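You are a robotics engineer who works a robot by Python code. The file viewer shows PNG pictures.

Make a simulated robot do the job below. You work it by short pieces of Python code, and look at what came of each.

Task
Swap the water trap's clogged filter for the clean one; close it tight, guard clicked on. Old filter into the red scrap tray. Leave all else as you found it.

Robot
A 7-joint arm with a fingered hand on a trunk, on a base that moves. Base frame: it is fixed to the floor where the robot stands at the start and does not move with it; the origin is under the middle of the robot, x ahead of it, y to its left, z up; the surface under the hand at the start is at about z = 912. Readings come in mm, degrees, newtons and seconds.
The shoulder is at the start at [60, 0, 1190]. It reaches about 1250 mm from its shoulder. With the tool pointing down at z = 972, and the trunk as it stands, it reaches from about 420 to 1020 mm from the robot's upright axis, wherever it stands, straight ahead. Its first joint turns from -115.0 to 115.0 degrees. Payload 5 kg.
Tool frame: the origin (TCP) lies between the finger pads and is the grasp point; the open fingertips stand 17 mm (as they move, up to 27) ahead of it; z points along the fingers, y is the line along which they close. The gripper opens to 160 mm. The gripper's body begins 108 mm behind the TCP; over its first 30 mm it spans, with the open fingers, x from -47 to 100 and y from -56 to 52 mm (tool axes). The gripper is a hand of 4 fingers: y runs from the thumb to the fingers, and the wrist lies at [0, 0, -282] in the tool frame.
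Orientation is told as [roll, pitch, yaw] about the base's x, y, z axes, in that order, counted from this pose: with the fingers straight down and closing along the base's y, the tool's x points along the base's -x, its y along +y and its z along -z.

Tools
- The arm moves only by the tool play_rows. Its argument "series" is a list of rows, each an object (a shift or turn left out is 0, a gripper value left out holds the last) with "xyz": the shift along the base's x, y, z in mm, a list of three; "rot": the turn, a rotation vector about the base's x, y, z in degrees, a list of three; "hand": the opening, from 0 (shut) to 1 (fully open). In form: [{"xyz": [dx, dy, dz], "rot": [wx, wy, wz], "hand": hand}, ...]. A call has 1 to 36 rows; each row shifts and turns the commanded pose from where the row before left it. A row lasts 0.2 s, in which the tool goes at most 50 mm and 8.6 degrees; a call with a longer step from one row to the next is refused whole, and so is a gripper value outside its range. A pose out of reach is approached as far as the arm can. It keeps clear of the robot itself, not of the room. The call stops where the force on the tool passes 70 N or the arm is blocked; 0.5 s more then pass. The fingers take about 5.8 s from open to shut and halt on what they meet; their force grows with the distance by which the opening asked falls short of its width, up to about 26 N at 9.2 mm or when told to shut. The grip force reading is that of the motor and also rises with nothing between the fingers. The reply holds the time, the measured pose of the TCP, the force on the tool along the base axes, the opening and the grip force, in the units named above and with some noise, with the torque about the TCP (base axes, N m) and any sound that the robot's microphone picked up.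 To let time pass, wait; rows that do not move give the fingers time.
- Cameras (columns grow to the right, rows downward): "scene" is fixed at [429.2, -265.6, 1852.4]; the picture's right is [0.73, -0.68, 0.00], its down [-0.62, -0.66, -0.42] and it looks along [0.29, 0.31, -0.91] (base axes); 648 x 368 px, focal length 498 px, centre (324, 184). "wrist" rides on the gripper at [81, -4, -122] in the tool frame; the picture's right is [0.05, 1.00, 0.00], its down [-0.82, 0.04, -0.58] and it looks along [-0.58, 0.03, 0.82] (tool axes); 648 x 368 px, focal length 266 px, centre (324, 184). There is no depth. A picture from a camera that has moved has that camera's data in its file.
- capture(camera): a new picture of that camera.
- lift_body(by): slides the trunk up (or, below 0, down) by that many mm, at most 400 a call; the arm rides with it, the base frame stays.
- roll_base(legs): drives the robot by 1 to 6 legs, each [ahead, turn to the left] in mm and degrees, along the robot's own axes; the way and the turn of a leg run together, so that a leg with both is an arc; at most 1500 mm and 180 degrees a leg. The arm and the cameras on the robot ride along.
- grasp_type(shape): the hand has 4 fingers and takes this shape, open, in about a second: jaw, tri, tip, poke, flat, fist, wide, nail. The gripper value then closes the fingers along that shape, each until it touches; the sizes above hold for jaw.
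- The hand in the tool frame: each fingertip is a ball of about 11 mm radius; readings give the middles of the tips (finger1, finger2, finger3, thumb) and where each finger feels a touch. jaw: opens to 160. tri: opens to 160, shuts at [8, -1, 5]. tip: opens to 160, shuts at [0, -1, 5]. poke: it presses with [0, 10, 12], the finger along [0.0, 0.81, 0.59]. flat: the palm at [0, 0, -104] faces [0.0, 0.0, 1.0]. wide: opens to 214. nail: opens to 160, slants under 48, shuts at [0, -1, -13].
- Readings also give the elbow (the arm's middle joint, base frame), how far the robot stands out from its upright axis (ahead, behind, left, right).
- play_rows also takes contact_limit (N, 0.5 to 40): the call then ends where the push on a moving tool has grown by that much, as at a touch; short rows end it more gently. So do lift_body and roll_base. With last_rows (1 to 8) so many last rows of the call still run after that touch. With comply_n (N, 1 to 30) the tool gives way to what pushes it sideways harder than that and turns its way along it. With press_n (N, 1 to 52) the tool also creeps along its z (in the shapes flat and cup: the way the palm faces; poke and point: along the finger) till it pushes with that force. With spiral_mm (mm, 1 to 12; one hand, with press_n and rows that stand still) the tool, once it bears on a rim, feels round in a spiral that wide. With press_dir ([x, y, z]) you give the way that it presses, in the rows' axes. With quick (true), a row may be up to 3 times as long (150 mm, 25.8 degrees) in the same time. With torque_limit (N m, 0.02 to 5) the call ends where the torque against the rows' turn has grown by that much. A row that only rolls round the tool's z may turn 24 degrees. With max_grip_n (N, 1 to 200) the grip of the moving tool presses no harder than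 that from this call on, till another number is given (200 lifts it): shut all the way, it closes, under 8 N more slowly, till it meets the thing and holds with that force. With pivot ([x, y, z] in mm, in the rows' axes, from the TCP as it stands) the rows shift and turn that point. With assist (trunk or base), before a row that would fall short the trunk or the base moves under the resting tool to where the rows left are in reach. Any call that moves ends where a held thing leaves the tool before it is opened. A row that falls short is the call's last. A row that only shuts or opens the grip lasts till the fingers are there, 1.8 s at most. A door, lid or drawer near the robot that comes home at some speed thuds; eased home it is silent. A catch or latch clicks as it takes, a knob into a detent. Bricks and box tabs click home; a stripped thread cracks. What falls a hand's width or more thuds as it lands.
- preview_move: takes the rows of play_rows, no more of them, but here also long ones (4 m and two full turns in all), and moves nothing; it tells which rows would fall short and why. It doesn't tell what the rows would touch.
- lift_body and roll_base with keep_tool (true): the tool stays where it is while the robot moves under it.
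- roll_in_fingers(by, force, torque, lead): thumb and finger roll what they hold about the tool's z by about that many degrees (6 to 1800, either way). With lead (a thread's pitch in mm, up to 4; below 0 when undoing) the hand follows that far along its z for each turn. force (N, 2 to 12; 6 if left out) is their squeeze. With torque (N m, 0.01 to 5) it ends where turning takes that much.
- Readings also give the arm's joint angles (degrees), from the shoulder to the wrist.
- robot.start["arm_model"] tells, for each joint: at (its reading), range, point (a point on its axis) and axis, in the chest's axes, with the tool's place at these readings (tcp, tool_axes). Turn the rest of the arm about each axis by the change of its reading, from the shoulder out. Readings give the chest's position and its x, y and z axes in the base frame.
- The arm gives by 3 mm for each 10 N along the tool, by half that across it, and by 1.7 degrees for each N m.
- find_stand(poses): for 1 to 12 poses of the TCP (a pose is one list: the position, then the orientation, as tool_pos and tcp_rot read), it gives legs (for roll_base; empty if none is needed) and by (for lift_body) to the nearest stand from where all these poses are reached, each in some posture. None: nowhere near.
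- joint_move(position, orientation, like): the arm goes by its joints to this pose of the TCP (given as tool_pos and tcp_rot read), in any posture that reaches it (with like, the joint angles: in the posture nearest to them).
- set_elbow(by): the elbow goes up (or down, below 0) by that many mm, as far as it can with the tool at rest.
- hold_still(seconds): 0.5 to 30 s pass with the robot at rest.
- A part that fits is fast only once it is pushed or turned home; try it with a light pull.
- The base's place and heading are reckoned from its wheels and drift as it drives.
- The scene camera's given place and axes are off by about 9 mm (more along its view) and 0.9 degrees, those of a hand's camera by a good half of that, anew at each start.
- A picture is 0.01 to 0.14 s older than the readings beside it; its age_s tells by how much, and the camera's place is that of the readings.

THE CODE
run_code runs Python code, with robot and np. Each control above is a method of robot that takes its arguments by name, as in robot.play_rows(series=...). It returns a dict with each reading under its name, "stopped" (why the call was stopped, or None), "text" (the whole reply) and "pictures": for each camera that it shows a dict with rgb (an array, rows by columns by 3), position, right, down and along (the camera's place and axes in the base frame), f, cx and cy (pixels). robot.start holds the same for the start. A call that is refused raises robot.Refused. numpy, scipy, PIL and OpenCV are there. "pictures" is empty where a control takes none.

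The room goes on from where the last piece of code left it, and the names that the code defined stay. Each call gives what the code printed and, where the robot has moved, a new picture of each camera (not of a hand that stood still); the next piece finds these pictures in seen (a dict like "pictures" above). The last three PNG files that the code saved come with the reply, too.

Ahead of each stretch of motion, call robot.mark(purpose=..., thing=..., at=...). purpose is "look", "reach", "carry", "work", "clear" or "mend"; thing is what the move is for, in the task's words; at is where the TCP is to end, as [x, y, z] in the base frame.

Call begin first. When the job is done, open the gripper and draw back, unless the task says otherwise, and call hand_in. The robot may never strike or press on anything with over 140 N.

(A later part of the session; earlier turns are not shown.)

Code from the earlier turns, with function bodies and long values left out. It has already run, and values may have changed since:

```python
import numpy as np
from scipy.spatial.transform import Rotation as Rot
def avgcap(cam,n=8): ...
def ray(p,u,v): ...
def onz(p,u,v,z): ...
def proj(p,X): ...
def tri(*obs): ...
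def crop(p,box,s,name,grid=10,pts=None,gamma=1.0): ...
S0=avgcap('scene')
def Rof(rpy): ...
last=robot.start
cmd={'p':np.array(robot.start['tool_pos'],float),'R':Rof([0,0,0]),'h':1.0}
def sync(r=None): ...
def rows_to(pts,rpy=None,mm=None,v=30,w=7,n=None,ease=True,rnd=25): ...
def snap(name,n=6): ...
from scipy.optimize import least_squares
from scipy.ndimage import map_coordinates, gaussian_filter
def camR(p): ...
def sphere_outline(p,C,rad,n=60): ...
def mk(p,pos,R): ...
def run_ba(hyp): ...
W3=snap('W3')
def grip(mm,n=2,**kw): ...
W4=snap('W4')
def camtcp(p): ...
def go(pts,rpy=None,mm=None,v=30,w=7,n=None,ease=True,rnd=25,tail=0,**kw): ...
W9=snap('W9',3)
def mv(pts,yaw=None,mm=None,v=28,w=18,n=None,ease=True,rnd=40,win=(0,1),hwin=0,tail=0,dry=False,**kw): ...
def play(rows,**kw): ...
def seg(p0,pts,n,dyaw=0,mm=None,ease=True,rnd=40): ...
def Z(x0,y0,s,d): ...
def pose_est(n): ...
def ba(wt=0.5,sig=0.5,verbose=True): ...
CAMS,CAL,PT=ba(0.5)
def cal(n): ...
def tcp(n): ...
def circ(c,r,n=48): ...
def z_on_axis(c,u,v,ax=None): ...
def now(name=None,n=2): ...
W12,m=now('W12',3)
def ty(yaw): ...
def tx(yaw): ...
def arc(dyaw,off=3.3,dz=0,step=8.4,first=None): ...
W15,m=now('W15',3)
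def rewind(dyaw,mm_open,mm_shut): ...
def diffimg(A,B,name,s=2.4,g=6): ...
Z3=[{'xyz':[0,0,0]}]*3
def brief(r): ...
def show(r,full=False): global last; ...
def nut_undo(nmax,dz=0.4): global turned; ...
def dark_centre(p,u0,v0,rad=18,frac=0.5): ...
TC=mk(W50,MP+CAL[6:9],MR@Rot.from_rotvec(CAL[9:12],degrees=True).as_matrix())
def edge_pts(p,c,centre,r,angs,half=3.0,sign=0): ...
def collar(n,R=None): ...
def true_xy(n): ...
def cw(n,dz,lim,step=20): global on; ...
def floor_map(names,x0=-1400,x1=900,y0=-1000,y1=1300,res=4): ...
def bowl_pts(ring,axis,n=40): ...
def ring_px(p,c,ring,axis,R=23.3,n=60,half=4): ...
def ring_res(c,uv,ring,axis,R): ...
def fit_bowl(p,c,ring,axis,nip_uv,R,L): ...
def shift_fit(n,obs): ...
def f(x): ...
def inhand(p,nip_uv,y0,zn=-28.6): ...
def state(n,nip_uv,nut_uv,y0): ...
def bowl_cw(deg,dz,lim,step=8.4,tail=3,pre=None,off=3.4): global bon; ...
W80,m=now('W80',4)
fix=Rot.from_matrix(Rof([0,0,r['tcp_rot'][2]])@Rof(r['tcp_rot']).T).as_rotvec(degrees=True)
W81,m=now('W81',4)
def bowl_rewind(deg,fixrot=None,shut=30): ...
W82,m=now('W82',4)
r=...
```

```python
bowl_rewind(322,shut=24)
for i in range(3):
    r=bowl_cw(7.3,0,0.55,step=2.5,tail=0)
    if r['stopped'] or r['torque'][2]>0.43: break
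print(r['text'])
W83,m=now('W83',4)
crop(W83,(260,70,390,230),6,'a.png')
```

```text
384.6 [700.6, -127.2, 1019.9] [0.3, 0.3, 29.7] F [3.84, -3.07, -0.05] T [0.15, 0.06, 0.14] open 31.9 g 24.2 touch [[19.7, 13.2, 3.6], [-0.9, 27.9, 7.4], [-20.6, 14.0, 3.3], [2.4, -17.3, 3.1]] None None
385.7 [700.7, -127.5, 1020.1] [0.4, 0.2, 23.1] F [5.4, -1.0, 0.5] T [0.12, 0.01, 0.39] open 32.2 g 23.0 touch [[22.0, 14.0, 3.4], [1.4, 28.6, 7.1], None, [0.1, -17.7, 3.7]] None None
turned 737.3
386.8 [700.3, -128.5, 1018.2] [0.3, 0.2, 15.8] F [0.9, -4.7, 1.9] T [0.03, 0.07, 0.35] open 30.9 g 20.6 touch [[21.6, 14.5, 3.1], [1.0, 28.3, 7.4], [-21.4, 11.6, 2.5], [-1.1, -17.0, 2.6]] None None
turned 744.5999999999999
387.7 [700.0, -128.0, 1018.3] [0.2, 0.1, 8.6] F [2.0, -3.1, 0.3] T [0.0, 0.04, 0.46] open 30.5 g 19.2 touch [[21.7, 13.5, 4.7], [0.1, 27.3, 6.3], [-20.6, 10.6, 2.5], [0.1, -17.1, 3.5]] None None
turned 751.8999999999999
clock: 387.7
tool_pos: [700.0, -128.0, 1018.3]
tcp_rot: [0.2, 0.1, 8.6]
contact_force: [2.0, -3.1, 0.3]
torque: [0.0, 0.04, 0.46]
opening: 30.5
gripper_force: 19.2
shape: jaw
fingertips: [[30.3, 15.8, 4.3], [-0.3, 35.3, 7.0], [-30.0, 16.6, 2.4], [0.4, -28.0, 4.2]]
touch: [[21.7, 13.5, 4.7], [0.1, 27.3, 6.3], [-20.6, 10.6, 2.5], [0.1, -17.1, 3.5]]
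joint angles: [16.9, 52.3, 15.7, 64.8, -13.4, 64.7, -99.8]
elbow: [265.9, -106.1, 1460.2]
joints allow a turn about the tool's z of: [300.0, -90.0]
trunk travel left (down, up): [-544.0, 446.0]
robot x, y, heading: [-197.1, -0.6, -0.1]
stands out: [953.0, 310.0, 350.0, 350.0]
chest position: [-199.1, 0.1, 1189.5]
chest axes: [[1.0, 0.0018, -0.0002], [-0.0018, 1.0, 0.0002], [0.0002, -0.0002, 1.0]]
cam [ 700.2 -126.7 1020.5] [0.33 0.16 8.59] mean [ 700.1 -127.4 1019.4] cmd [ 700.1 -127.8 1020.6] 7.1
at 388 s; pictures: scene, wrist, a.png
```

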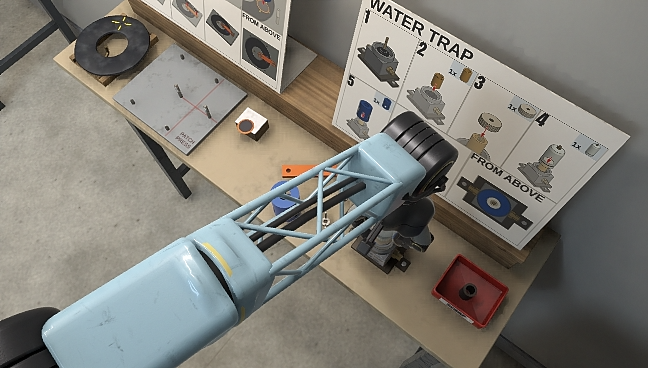

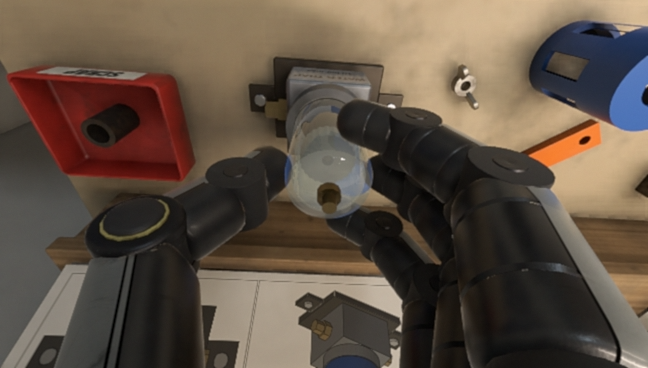

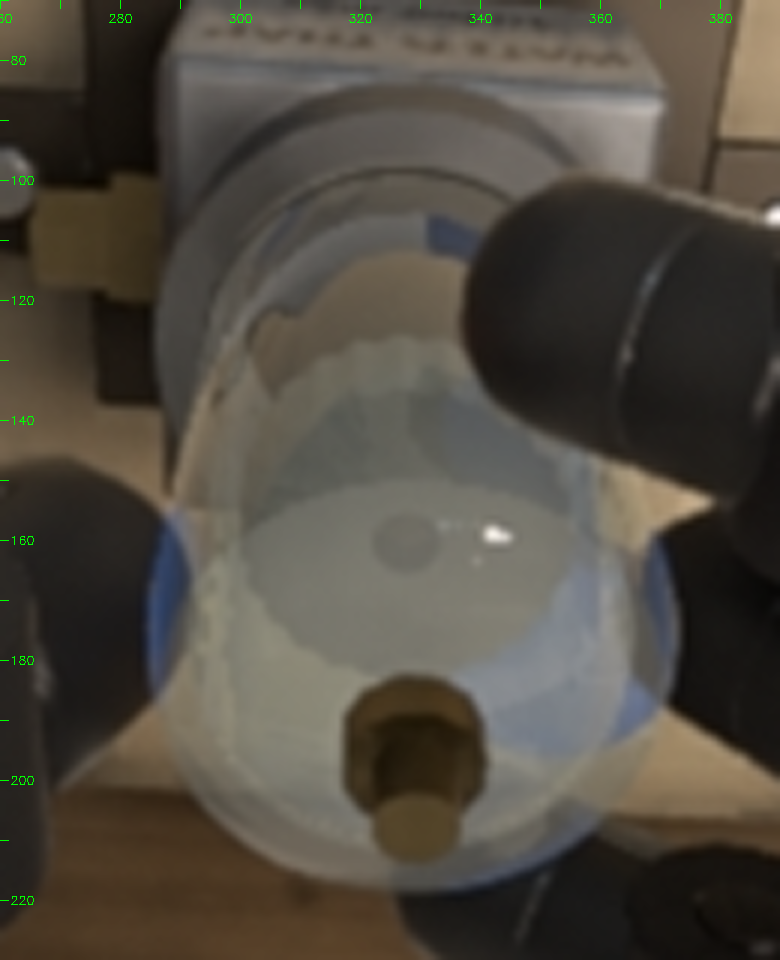

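```python
robot.mark(purpose='clear',thing='bowl',at=[700,-127,1075])
play([{'hand':74/160}])
W84,m=now('W84',3)
robot.mark(purpose='reach',thing='guard',at=[621.8,61.5,967])
mv([[cmd['p'][0],cmd['p'][1],1090],[622.3,60.2,1075],[622.3,60.2,1008]],yaw=7,v=24,w=6,rnd=30,tail=1)
W85,m=now('W85',4)
c=cal('W85')
pts=np.vstack([proj(c,circ([621.5,63.3,z],r_)) for z,r_ in [(983,27.5),(983,12),(905,27.5)]])
crop(W85,(250,60,400,220),6,'a.png',pts=pts)
```

```text
390.2 [700.2, -128.0, 1018.2] [0.3, 0.1, 8.6] F [0.05, -0.08, 0.3] T [-0.02, 0.0, 0.03] open 73.7 g 0.0 touch None None None
cam [ 700.4 -126.8 1020.4] [0.34 0.16 8.59] mean [ 700.3 -127.4 1019.3] cmd [ 700.1 -127.8 1020.6] 7.1
393.5 [621.2, 62.6, 1006.5] [0.3, 0.1, 7.5] F [-0.7, -0.2, -0.9] T [0.0, -0.01, 0.02] open 73.0 g 0.0 touch None None None
cam [ 620.8   62.6 1008.1] [0.28 0.25 7.54] mean [ 621.    62.6 1007.3] cmd [ 622.3   60.2 1008. ] 7.0
at 393 s; pictures: scene, wrist, a.png
```

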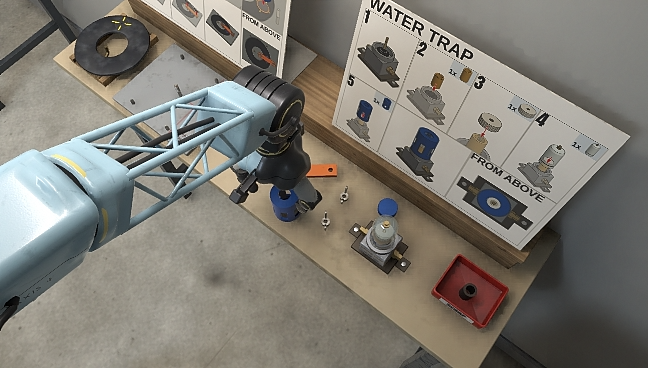

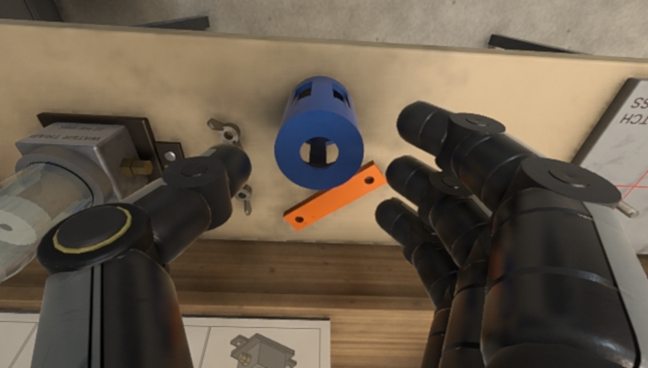

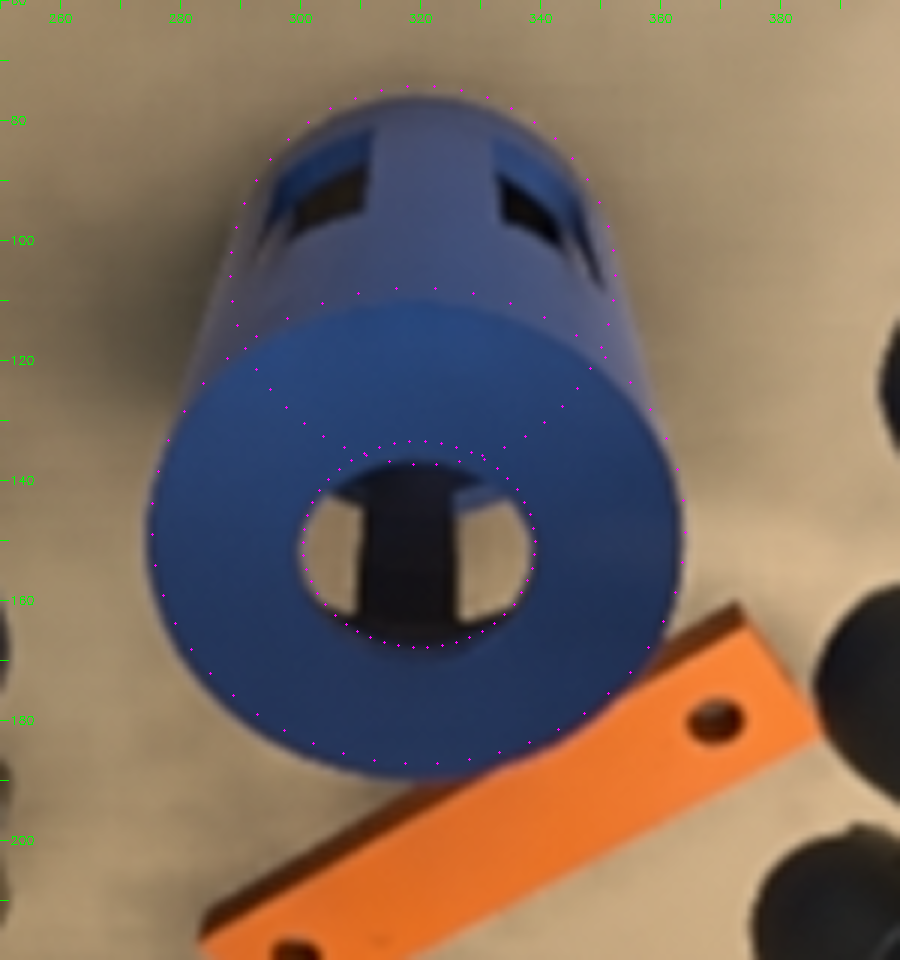

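```python
def guard_fit(p,y0=2,x0=0,zt=-15.5):
    a=p['rgb'].astype(float);b=gaussian_filter((a[...,2]-a[...,0])/(a.sum(2)+30),0.6)
    res=[]
    for z,angs in ((zt,np.linspace(140,260,25)),(zt+78.5,np.linspace(-45,8,16))):
        P=[]
        for t in np.radians(angs):
            d=np.array([np.cos(t),np.sin(t),0]);s=np.linspace(-7,7,141);uv=proj(TC,np.array([x0,y0,z])+np.outer(27.5+s,d))
            g=gaussian_filter(a.mean(2),0.6)
            val=map_coordinates(b,[uv[:,1]-.5,uv[:,0]-.5],order=3);P.append(np.array([x0,y0,z])+(27.5+s[np.argmin(np.gradient(val))])*d)
        P=np.array(P);f=least_squares(lambda x:np.linalg.norm(P[:,:2]-x,axis=1)-27.5,[x0,y0],loss='cauchy',f_scale=0.2);res.append(f.x.round(2))
    return res
print('W3',guard_fit(W3,3,-3.5),'W4',guard_fit(W4,3,-4),'W9',guard_fit(W9,3,-4))
mv([[624.4,59.0,1000],[624.4,59.0,967.5]],v=9,rnd=4,tail=1)
W86,m=now('W86',4);print(guard_fit(W86))
play([{'hand':12/160},{'hand':12/160}]+Z3);print(last['fingertips'])
W87,m=now('W87',4);print(guard_fit(W87))
crop(W86,(220,60,440,250),5,'a.png');crop(W87,(220,60,440,250),5,'b.png')
```

```text
W3 [array([-4.23,  3.01]), array([-3.12,  4.15])] W4 [array([-5.99,  3.43]), array([-4.22,  3.41])] W9 [array([-4.97,  3.74]), array([-10.64,   2.61])]
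394.8 [624.4, 60.9, 965.8] [0.3, 0.1, 7.5] F [-0.7, -0.5, -0.4] T [-0.01, 0.0, -0.03] open 73.0 g 0.1 touch None None None
cam [624.3  61.8 966.8] [0.2  0.17 7.57] mean [624.3  61.4 966.3] cmd [624.4  59.  967.5] 7.0
[array([-0.25,  2.16]), array([0.27, 2.77])]
397.0 [624.3, 61.0, 966.1] [0.3, 0.0, 7.5] F [0.02, -0.06, 0.21] T [0.03, 0.02, -0.01] open 40.3 g 26.1 touch [[25.7, 18.5, 5.5], [2.7, 31.2, 6.9], [-23.0, 16.7, 5.0], [0.7, -25.5, 4.3]] None None
[[30.6, 24.0, 6.2], [0.1, 39.5, 7.6], [-30.9, 19.5, 5.2], [-0.5, -34.0, 4.0]]
cam [624.2  61.9 967. ] [0.21 0.12 7.57] mean [624.2  61.4 966.6] cmd [624.4  59.  967.5] 7.0
[array([-0.26,  3.24]), array([0.87, 2.55])]
at 397 s; pictures: scene, wrist, a.png, b.png
```

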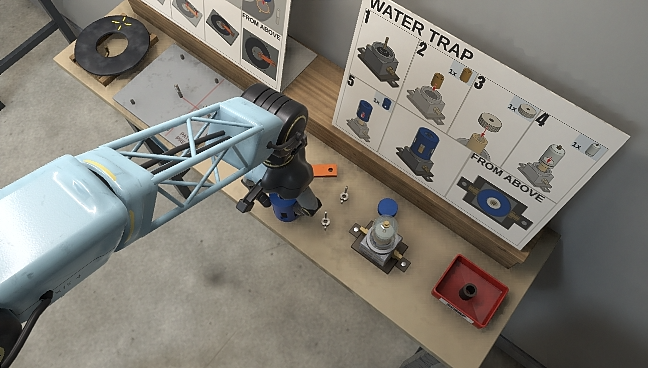

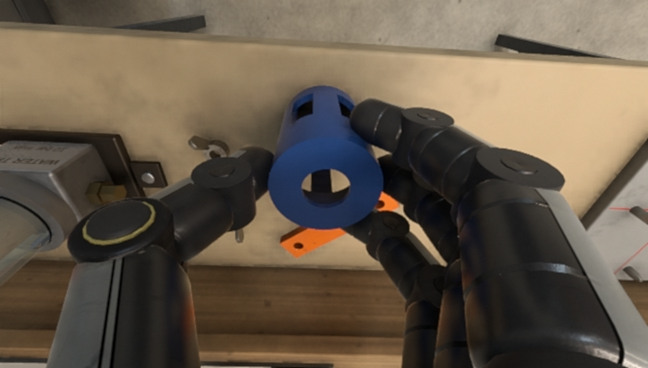

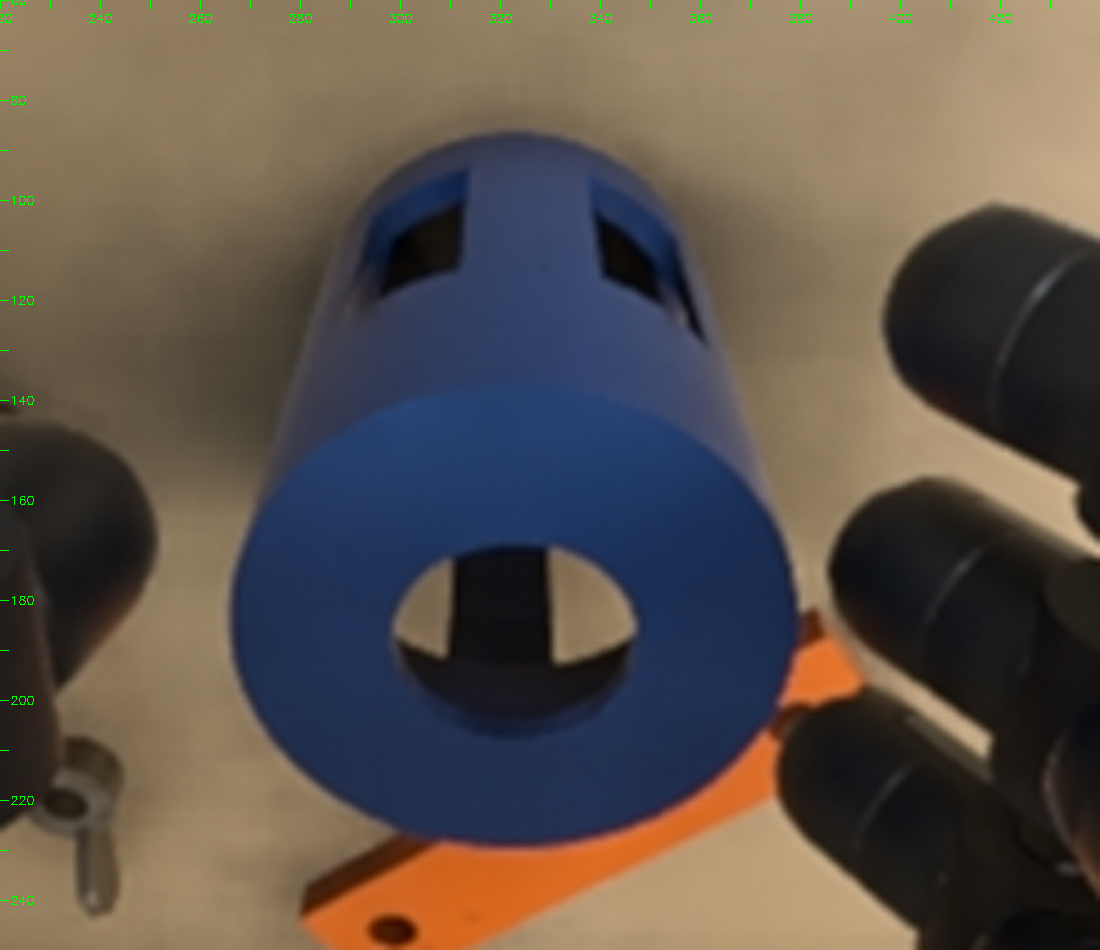

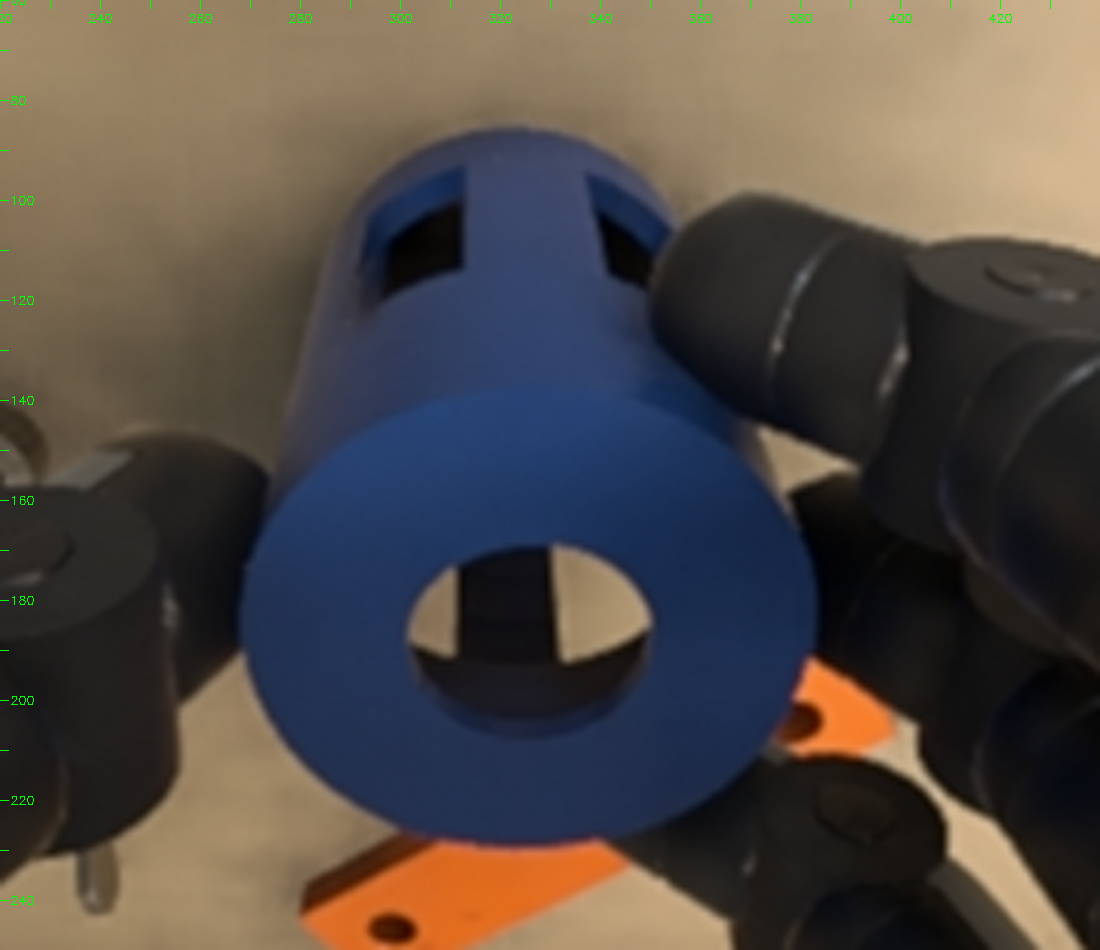

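```python
robot.mark(purpose='carry',thing='guard',at=[699.3,-125.3,1028])
mv([[624.4,59,1135],[699.8,-126.2,1135],[699.8,-126.2,1110]],v=26,rnd=50,tail=1)
W88,m=now('W88',6);g=guard_fit(W88,3);print(g)
c=cal('W88')
crop(W88,(220,20,440,250),5,'a.png',pts=proj(c,np.array([PT[k] for k in ['boltL','boltR','plateFL','plateFR','wn2','tabFL','tabFR','tabBL','tabBR','bodyFL']])))
```

```text
400.5 [700.6, -124.2, 1109.3] [0.3, 0.0, 7.5] F [-0.1, 0.0, -0.4] T [0.0, 0.0, 0.02] open 39.9 g 25.8 touch [[25.0, 18.3, 5.3], [1.7, 30.9, 6.8], [-23.5, 16.8, 4.9], [0.7, -25.0, 4.4]] None None
cam [ 700.  -123.6 1110.7] [0.23 0.12 7.6 ] mean [ 700.3 -123.9 1110. ] cmd [ 699.8 -126.2 1110. ] 7.0
[array([-0.7 ,  3.72]), array([1.06, 1.69])]
at 401 s; pictures: scene, wrist, a.png
```

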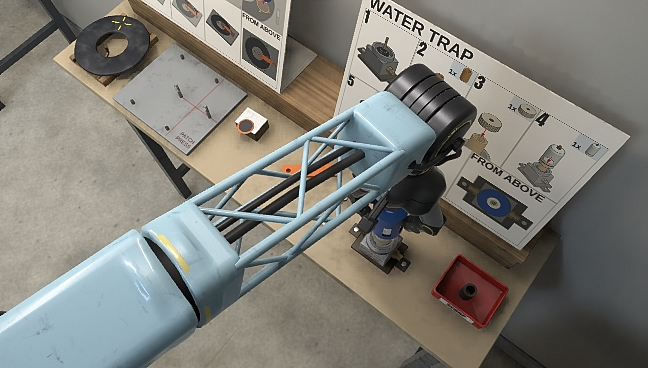

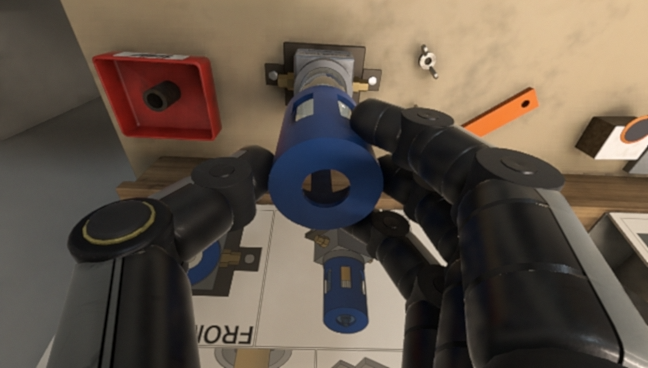

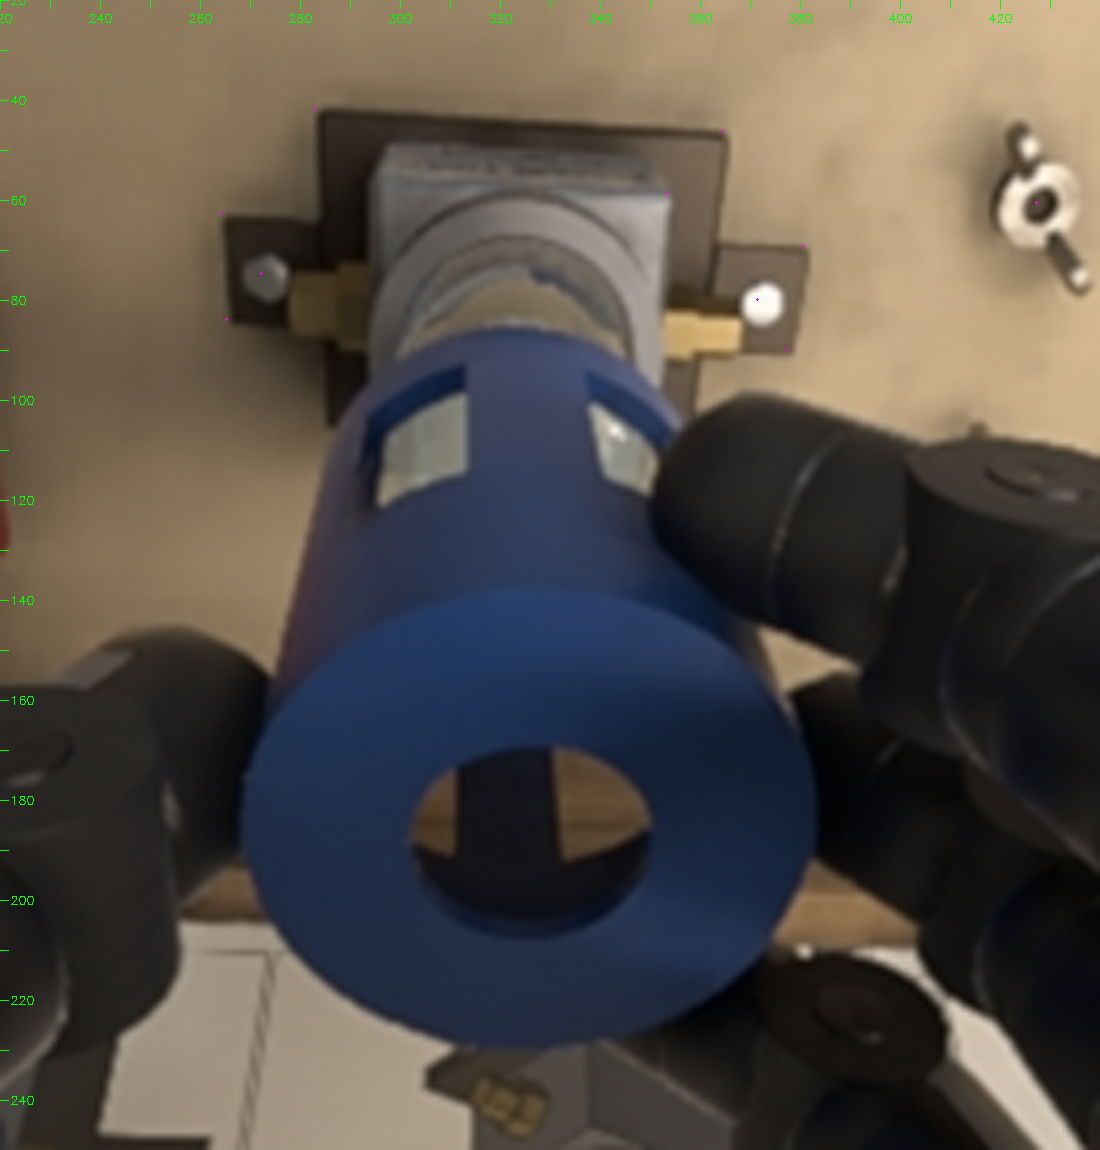

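```python
gT=np.array([0.2,1.8,63.]);aT=np.array([-0.8,1.9,-78.5]);aT/=np.linalg.norm(aT)
Rt=pose_est('W88')[2];aW=Rt@aT
rv=np.cross(aW,[0,0,1]);rv=rv/np.linalg.norm(rv)*np.degrees(np.arccos(aW[2]));Rn=Rot.from_rotvec(rv,degrees=True).as_matrix()@Rt
dp=np.array([699.3,-121.6,0])-Rn@gT-tcp('W88');dp[2]=-5;print(rv,dp)
r=robot.play_rows(series=[{'xyz':[float(a) for a in dp/3],'rot':[float(a) for a in rv/3]}]*3);show(r);cmd['p']+=dp
r=mv(cmd['p']+[0,0,-68],n=15,ease=False,contact_limit=4,tail=2)
W89,m=now('W89',4);print(guard_fit(W89,3))
crop(W89,(220,40,440,250),5,'a.png')
```

```text
[ 1.23864095 -0.54898718  0.        ] [-0.99818055 -1.05302016 -5.        ]
401.6 [698.1, -126.3, 1104.3] [1.2, -0.5, 7.6] F [-0.3, -0.4, -1.0] T [0.0, -0.01, -0.01] open 39.9 g 26.1 touch [[25.2, 18.5, 5.1], [2.5, 30.9, 7.7], [-23.1, 16.7, 4.7], [0.8, -25.1, 3.3]] None None
405.5 [698.9, -125.8, 1038.9] [1.3, -0.5, 7.5] F [2.73, -0.54, 1.95] T [-0.01, -0.03, 0.01] open 39.7 g 26.1 touch [[25.9, 18.9, 6.5], [1.4, 31.5, 6.8], [-23.2, 16.8, 4.3], [0.3, -24.9, 4.2]] None stopped in row 17: the force on the tool changed by as much as was asked; the commanded pose now lies on the row's line, as far along as the tool got
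cam [ 699.3 -124.6 1039.3] [ 1.18 -0.43  7.63] mean [ 699.1 -125.2 1039.1] cmd [ 698.8 -127.3 1038.9] 7.0
[array([-1.88,  3.42]), array([0.62, 1.94])]
at 406 s; pictures: scene, wrist, a.png
```

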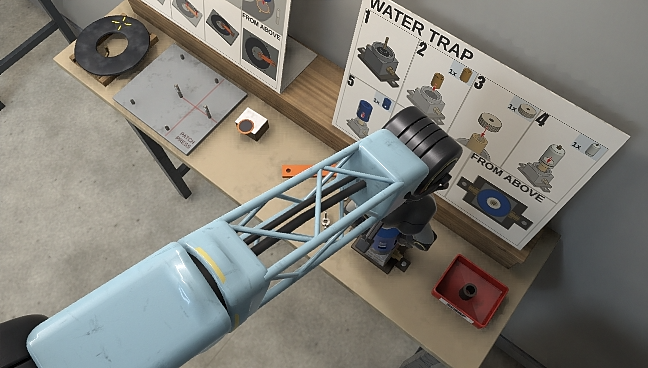

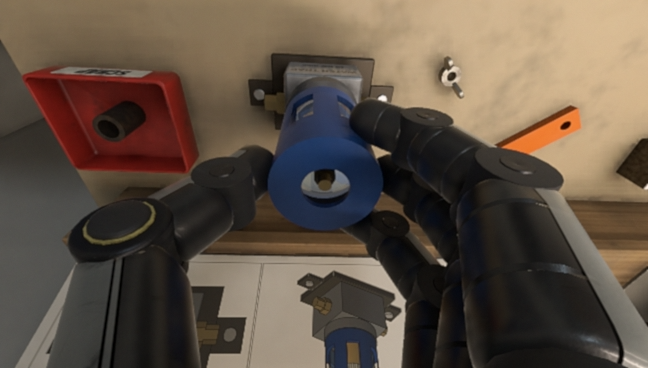

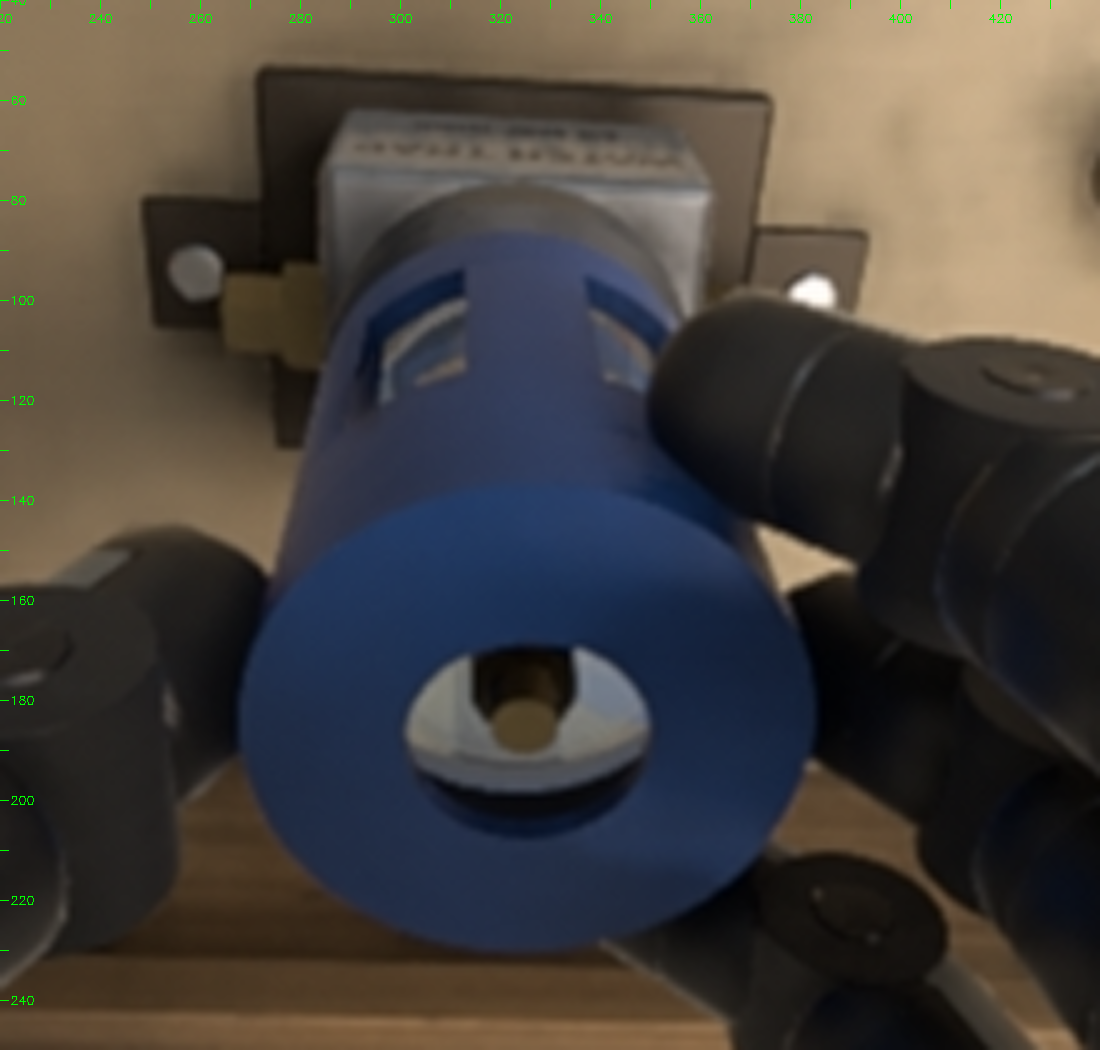

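```python
robot.mark(purpose='work',thing='guard',at=[699.5,-125.3,1026])
play([{'xyz':[1.1,-0.1,-1]}])
r=mv(cmd['p']+[0,0,-19],n=14,ease=False,contact_limit=20,tail=2)
print(r['text'])
W90,m=now('W90',4)
crop(W90,(220,40,440,250),5,'a.png');crop(W3,(220,40,440,250),5,'b.png')
```

```text
406.3 [698.7, -125.9, 1035.6] [1.2, -0.4, 7.6] F [-0.6, 0.2, 0.3] T [0.01, 0.02, -0.02] open 39.7 g 25.7 touch [[25.1, 18.2, 5.9], [1.3, 31.2, 7.1], [-23.1, 17.4, 4.9], [1.0, -24.2, 4.0]] None None
409.7 [700.2, -126.7, 1026.2] [1.1, -0.6, 7.6] F [0.75, 0.93, 14.19] T [-0.01, 0.0, 0.02] open 40.5 g 26.0 touch [[25.5, 18.3, 4.8], [2.4, 31.1, 5.9], [-23.5, 17.5, 5.1], [1.1, -24.4, 4.3]] snap None
clock: 409.7
tool_pos: [700.2, -126.7, 1026.2]
tcp_rot: [1.1, -0.6, 7.6]
contact_force: [0.3, 1.3, 14.2]
mean force: [0.75, 0.93, 14.19]
torque: [-0.01, 0.0, 0.02]
opening: 40.5
gripper_force: 26.0
shape: jaw
fingertips: [[30.5, 23.0, 4.8], [0.4, 37.4, 6.1], [-29.2, 20.1, 5.7], [-0.5, -34.0, 4.0]]
touch: [[25.5, 18.3, 4.8], [2.4, 31.1, 5.9], [-23.5, 17.5, 5.1], [1.1, -24.4, 4.3]]
joint angles: [17.5, 52.0, 16.5, 64.9, -12.9, 64.5, -99.2]
elbow: [266.4, -112.6, 1463.6]
joints allow a turn about the tool's z of: [300.0, -90.0]
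trunk travel left (down, up): [-543.0, 447.0]
robot x, y, heading: [-197.2, -0.6, -0.1]
stands out: [951.0, 310.0, 350.0, 350.0]
chest position: [-200.7, 0.9, 1188.6]
chest axes: [[1.0, 0.0018, 0.0007], [-0.0018, 1.0, -0.0002], [-0.0007, 0.0002, 1.0]]
heard: snap
cam [ 700.6 -125.1 1025. ] [ 1.17 -0.62  7.68] mean [ 700.4 -125.9 1025.6] cmd [ 699.9 -127.4 1018.9] 7.0
at 410 s; pictures: scene, wrist, a.png, b.png
```

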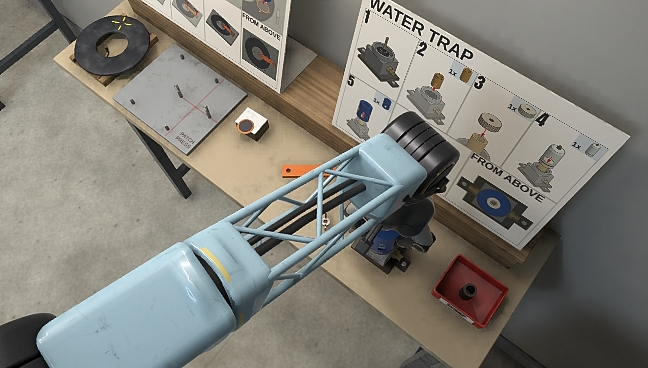

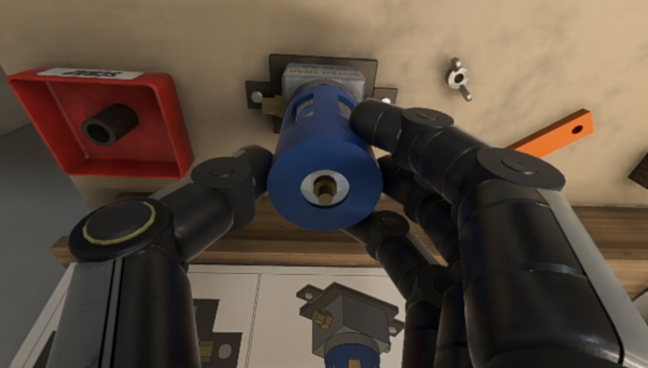

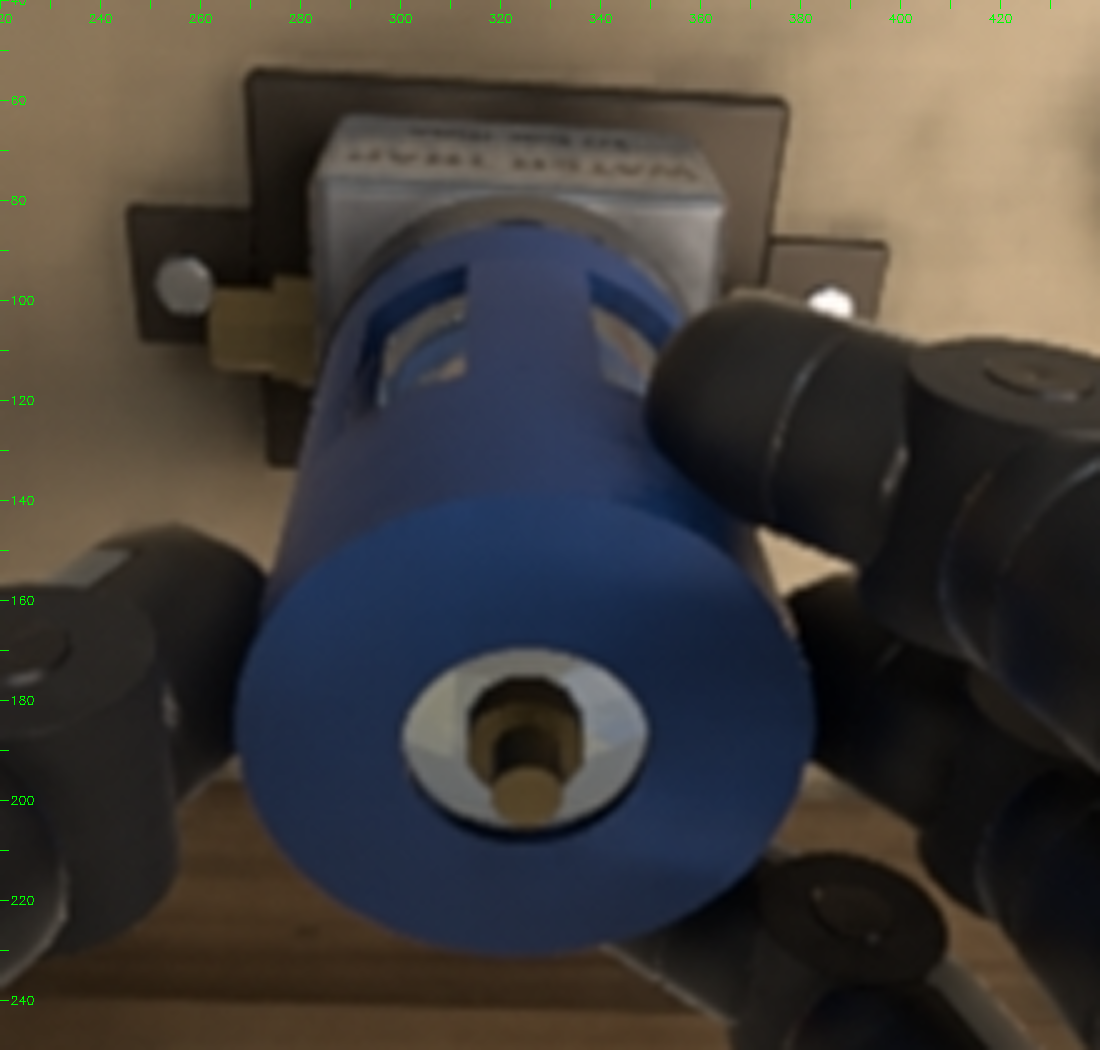

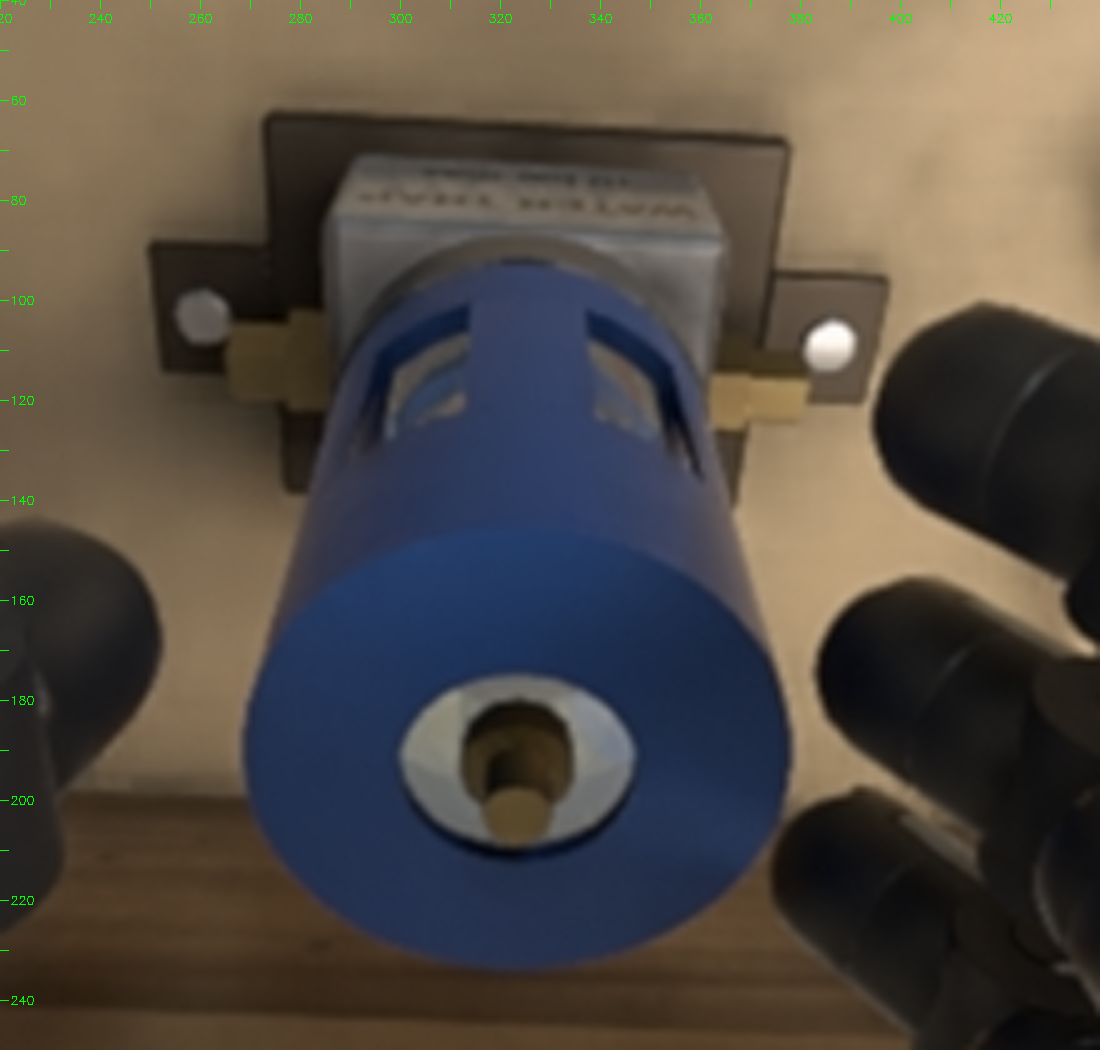

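```python
r=mv([cmd['p'][0],cmd['p'][1],1027.6],n=6,tail=4)
if r['mean force'][2]>-1.3 and not r.get('heard'):
    r=play([{'xyz':[0,0,0.9]}]+Z3)
W91,m=now('W91',4)
crop(W91,(220,40,440,250),5,'a.png')
```

```text
411.8 [699.1, -125.6, 1025.2] [1.2, -0.3, 7.5] F [2.12, 1.77, -1.16] T [-0.02, -0.03, 0.0] open 40.2 g 26.4 touch [[25.0, 17.8, 4.3], [1.7, 31.2, 6.8], [-22.6, 17.1, 4.2], [0.9, -24.5, 4.3]] None None
412.7 [699.1, -125.6, 1025.3] [1.3, -0.4, 7.5] F [2.53, 1.65, -2.82] T [-0.03, -0.06, -0.03] open 40.2 g 25.2 touch [[25.5, 18.2, 5.5], [0.7, 30.8, 6.1], [-23.2, 16.7, 4.7], [1.3, -24.5, 4.5]] None None
cam [ 699.2 -125.  1027.2] [ 1.17 -0.28  7.63] mean [ 699.2 -125.3 1026.2] cmd [ 699.9 -127.4 1028.5] 7.0
at 413 s; pictures: scene, wrist, a.png
```

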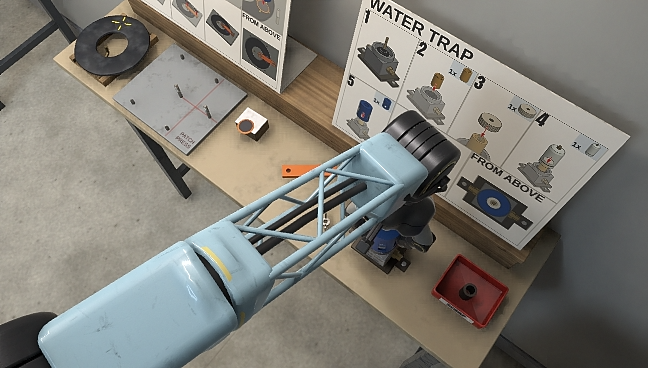

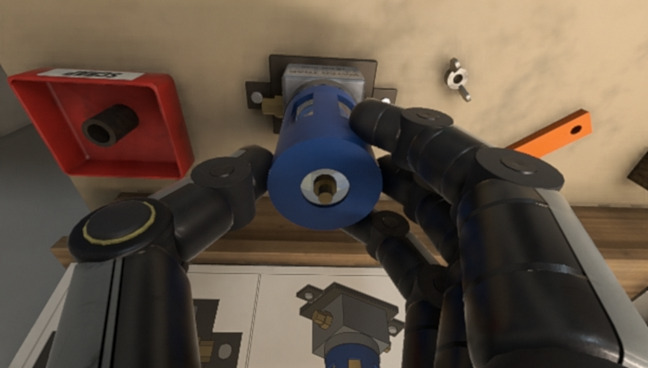

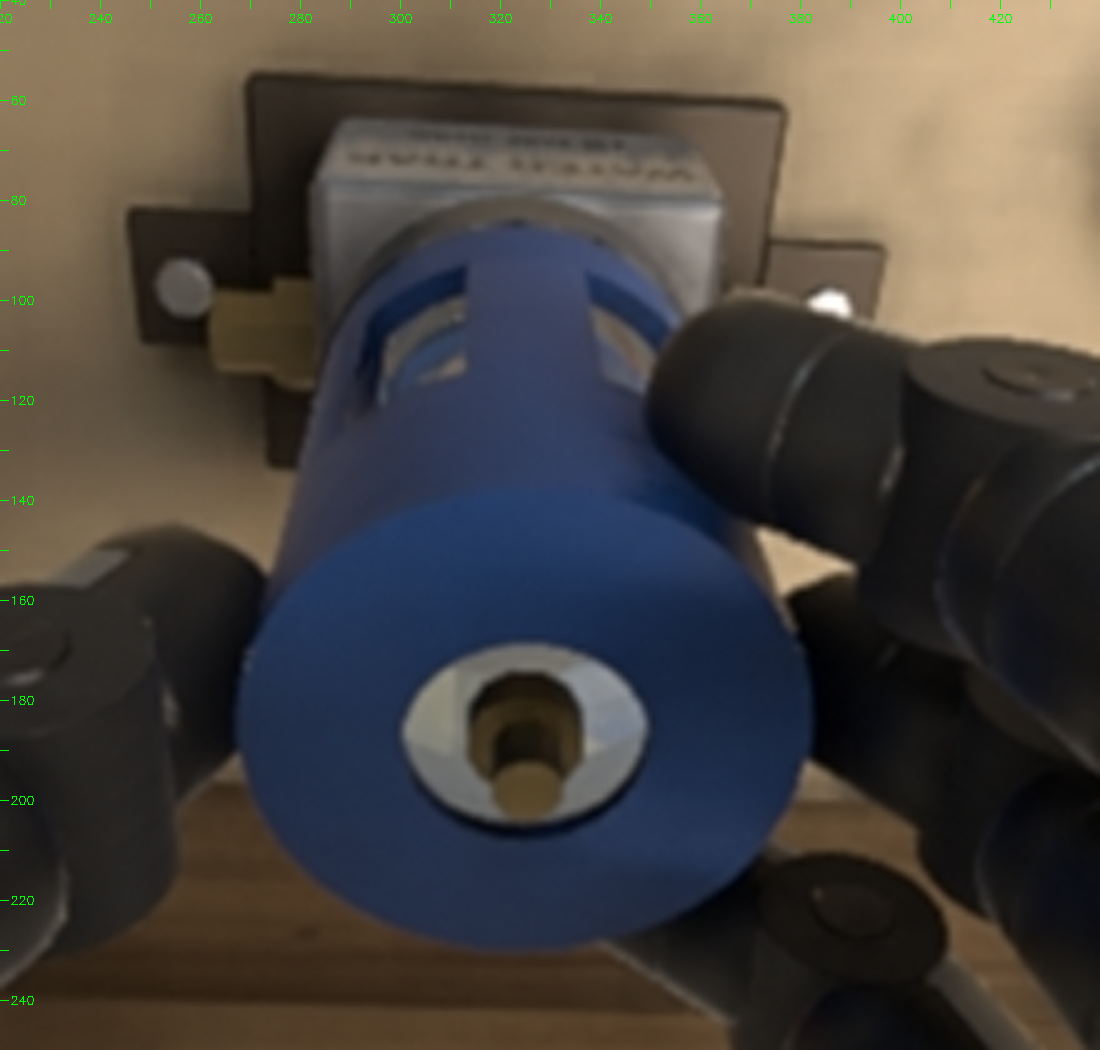

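```python
robot.mark(purpose='clear',thing='guard',at=[600,-70,1140])
r=play([{'xyz':[0.7,0.6,-3.0]},{'hand':84/160},{'hand':84/160}])
print([l for l in r['text'].split('\n') if 'heard' in l])
W92,m=now('W92',4)
crop(W92,(220,40,440,250),5,'a.png')
assert not r.get('heard')
r=mv([cmd['p']+[0,0,95],[600,-70,1145]],v=22,rnd=40);print([l for l in r['text'].split('\n') if 'heard' in l])
W93,m=now('W93',4);S93=avgcap('scene',8)
diffimg(S93,S0,'b.png',g=3)
crop(S93,(300,170,520,340),5,'c.png')
```

```text
415.0 [700.1, -125.1, 1023.1] [1.2, -0.4, 7.6] F [0.03, -0.01, 0.24] T [0.0, -0.05, 0.01] open 85.0 g 0.1 touch None None None
[]
cam [ 700.  -124.8 1025.4] [ 1.19 -0.32  7.6 ] mean [ 700.  -125.  1024.2] cmd [ 700.6 -126.8 1025.5] 7.0
417.4 [600.0, -68.3, 1144.7] [1.2, -0.5, 7.6] F [-0.1, -1.0, 1.2] T [0.0, -0.03, -0.01] open 84.1 g 0.0 touch None None None
[]
cam [ 599.7  -67.3 1145. ] [ 1.15 -0.47  7.49] mean [ 599.8  -67.8 1144.8] cmd [ 600.  -70. 1145.] 7.0
at 417 s; pictures: scene, wrist, a.png, b.png, c.png
```

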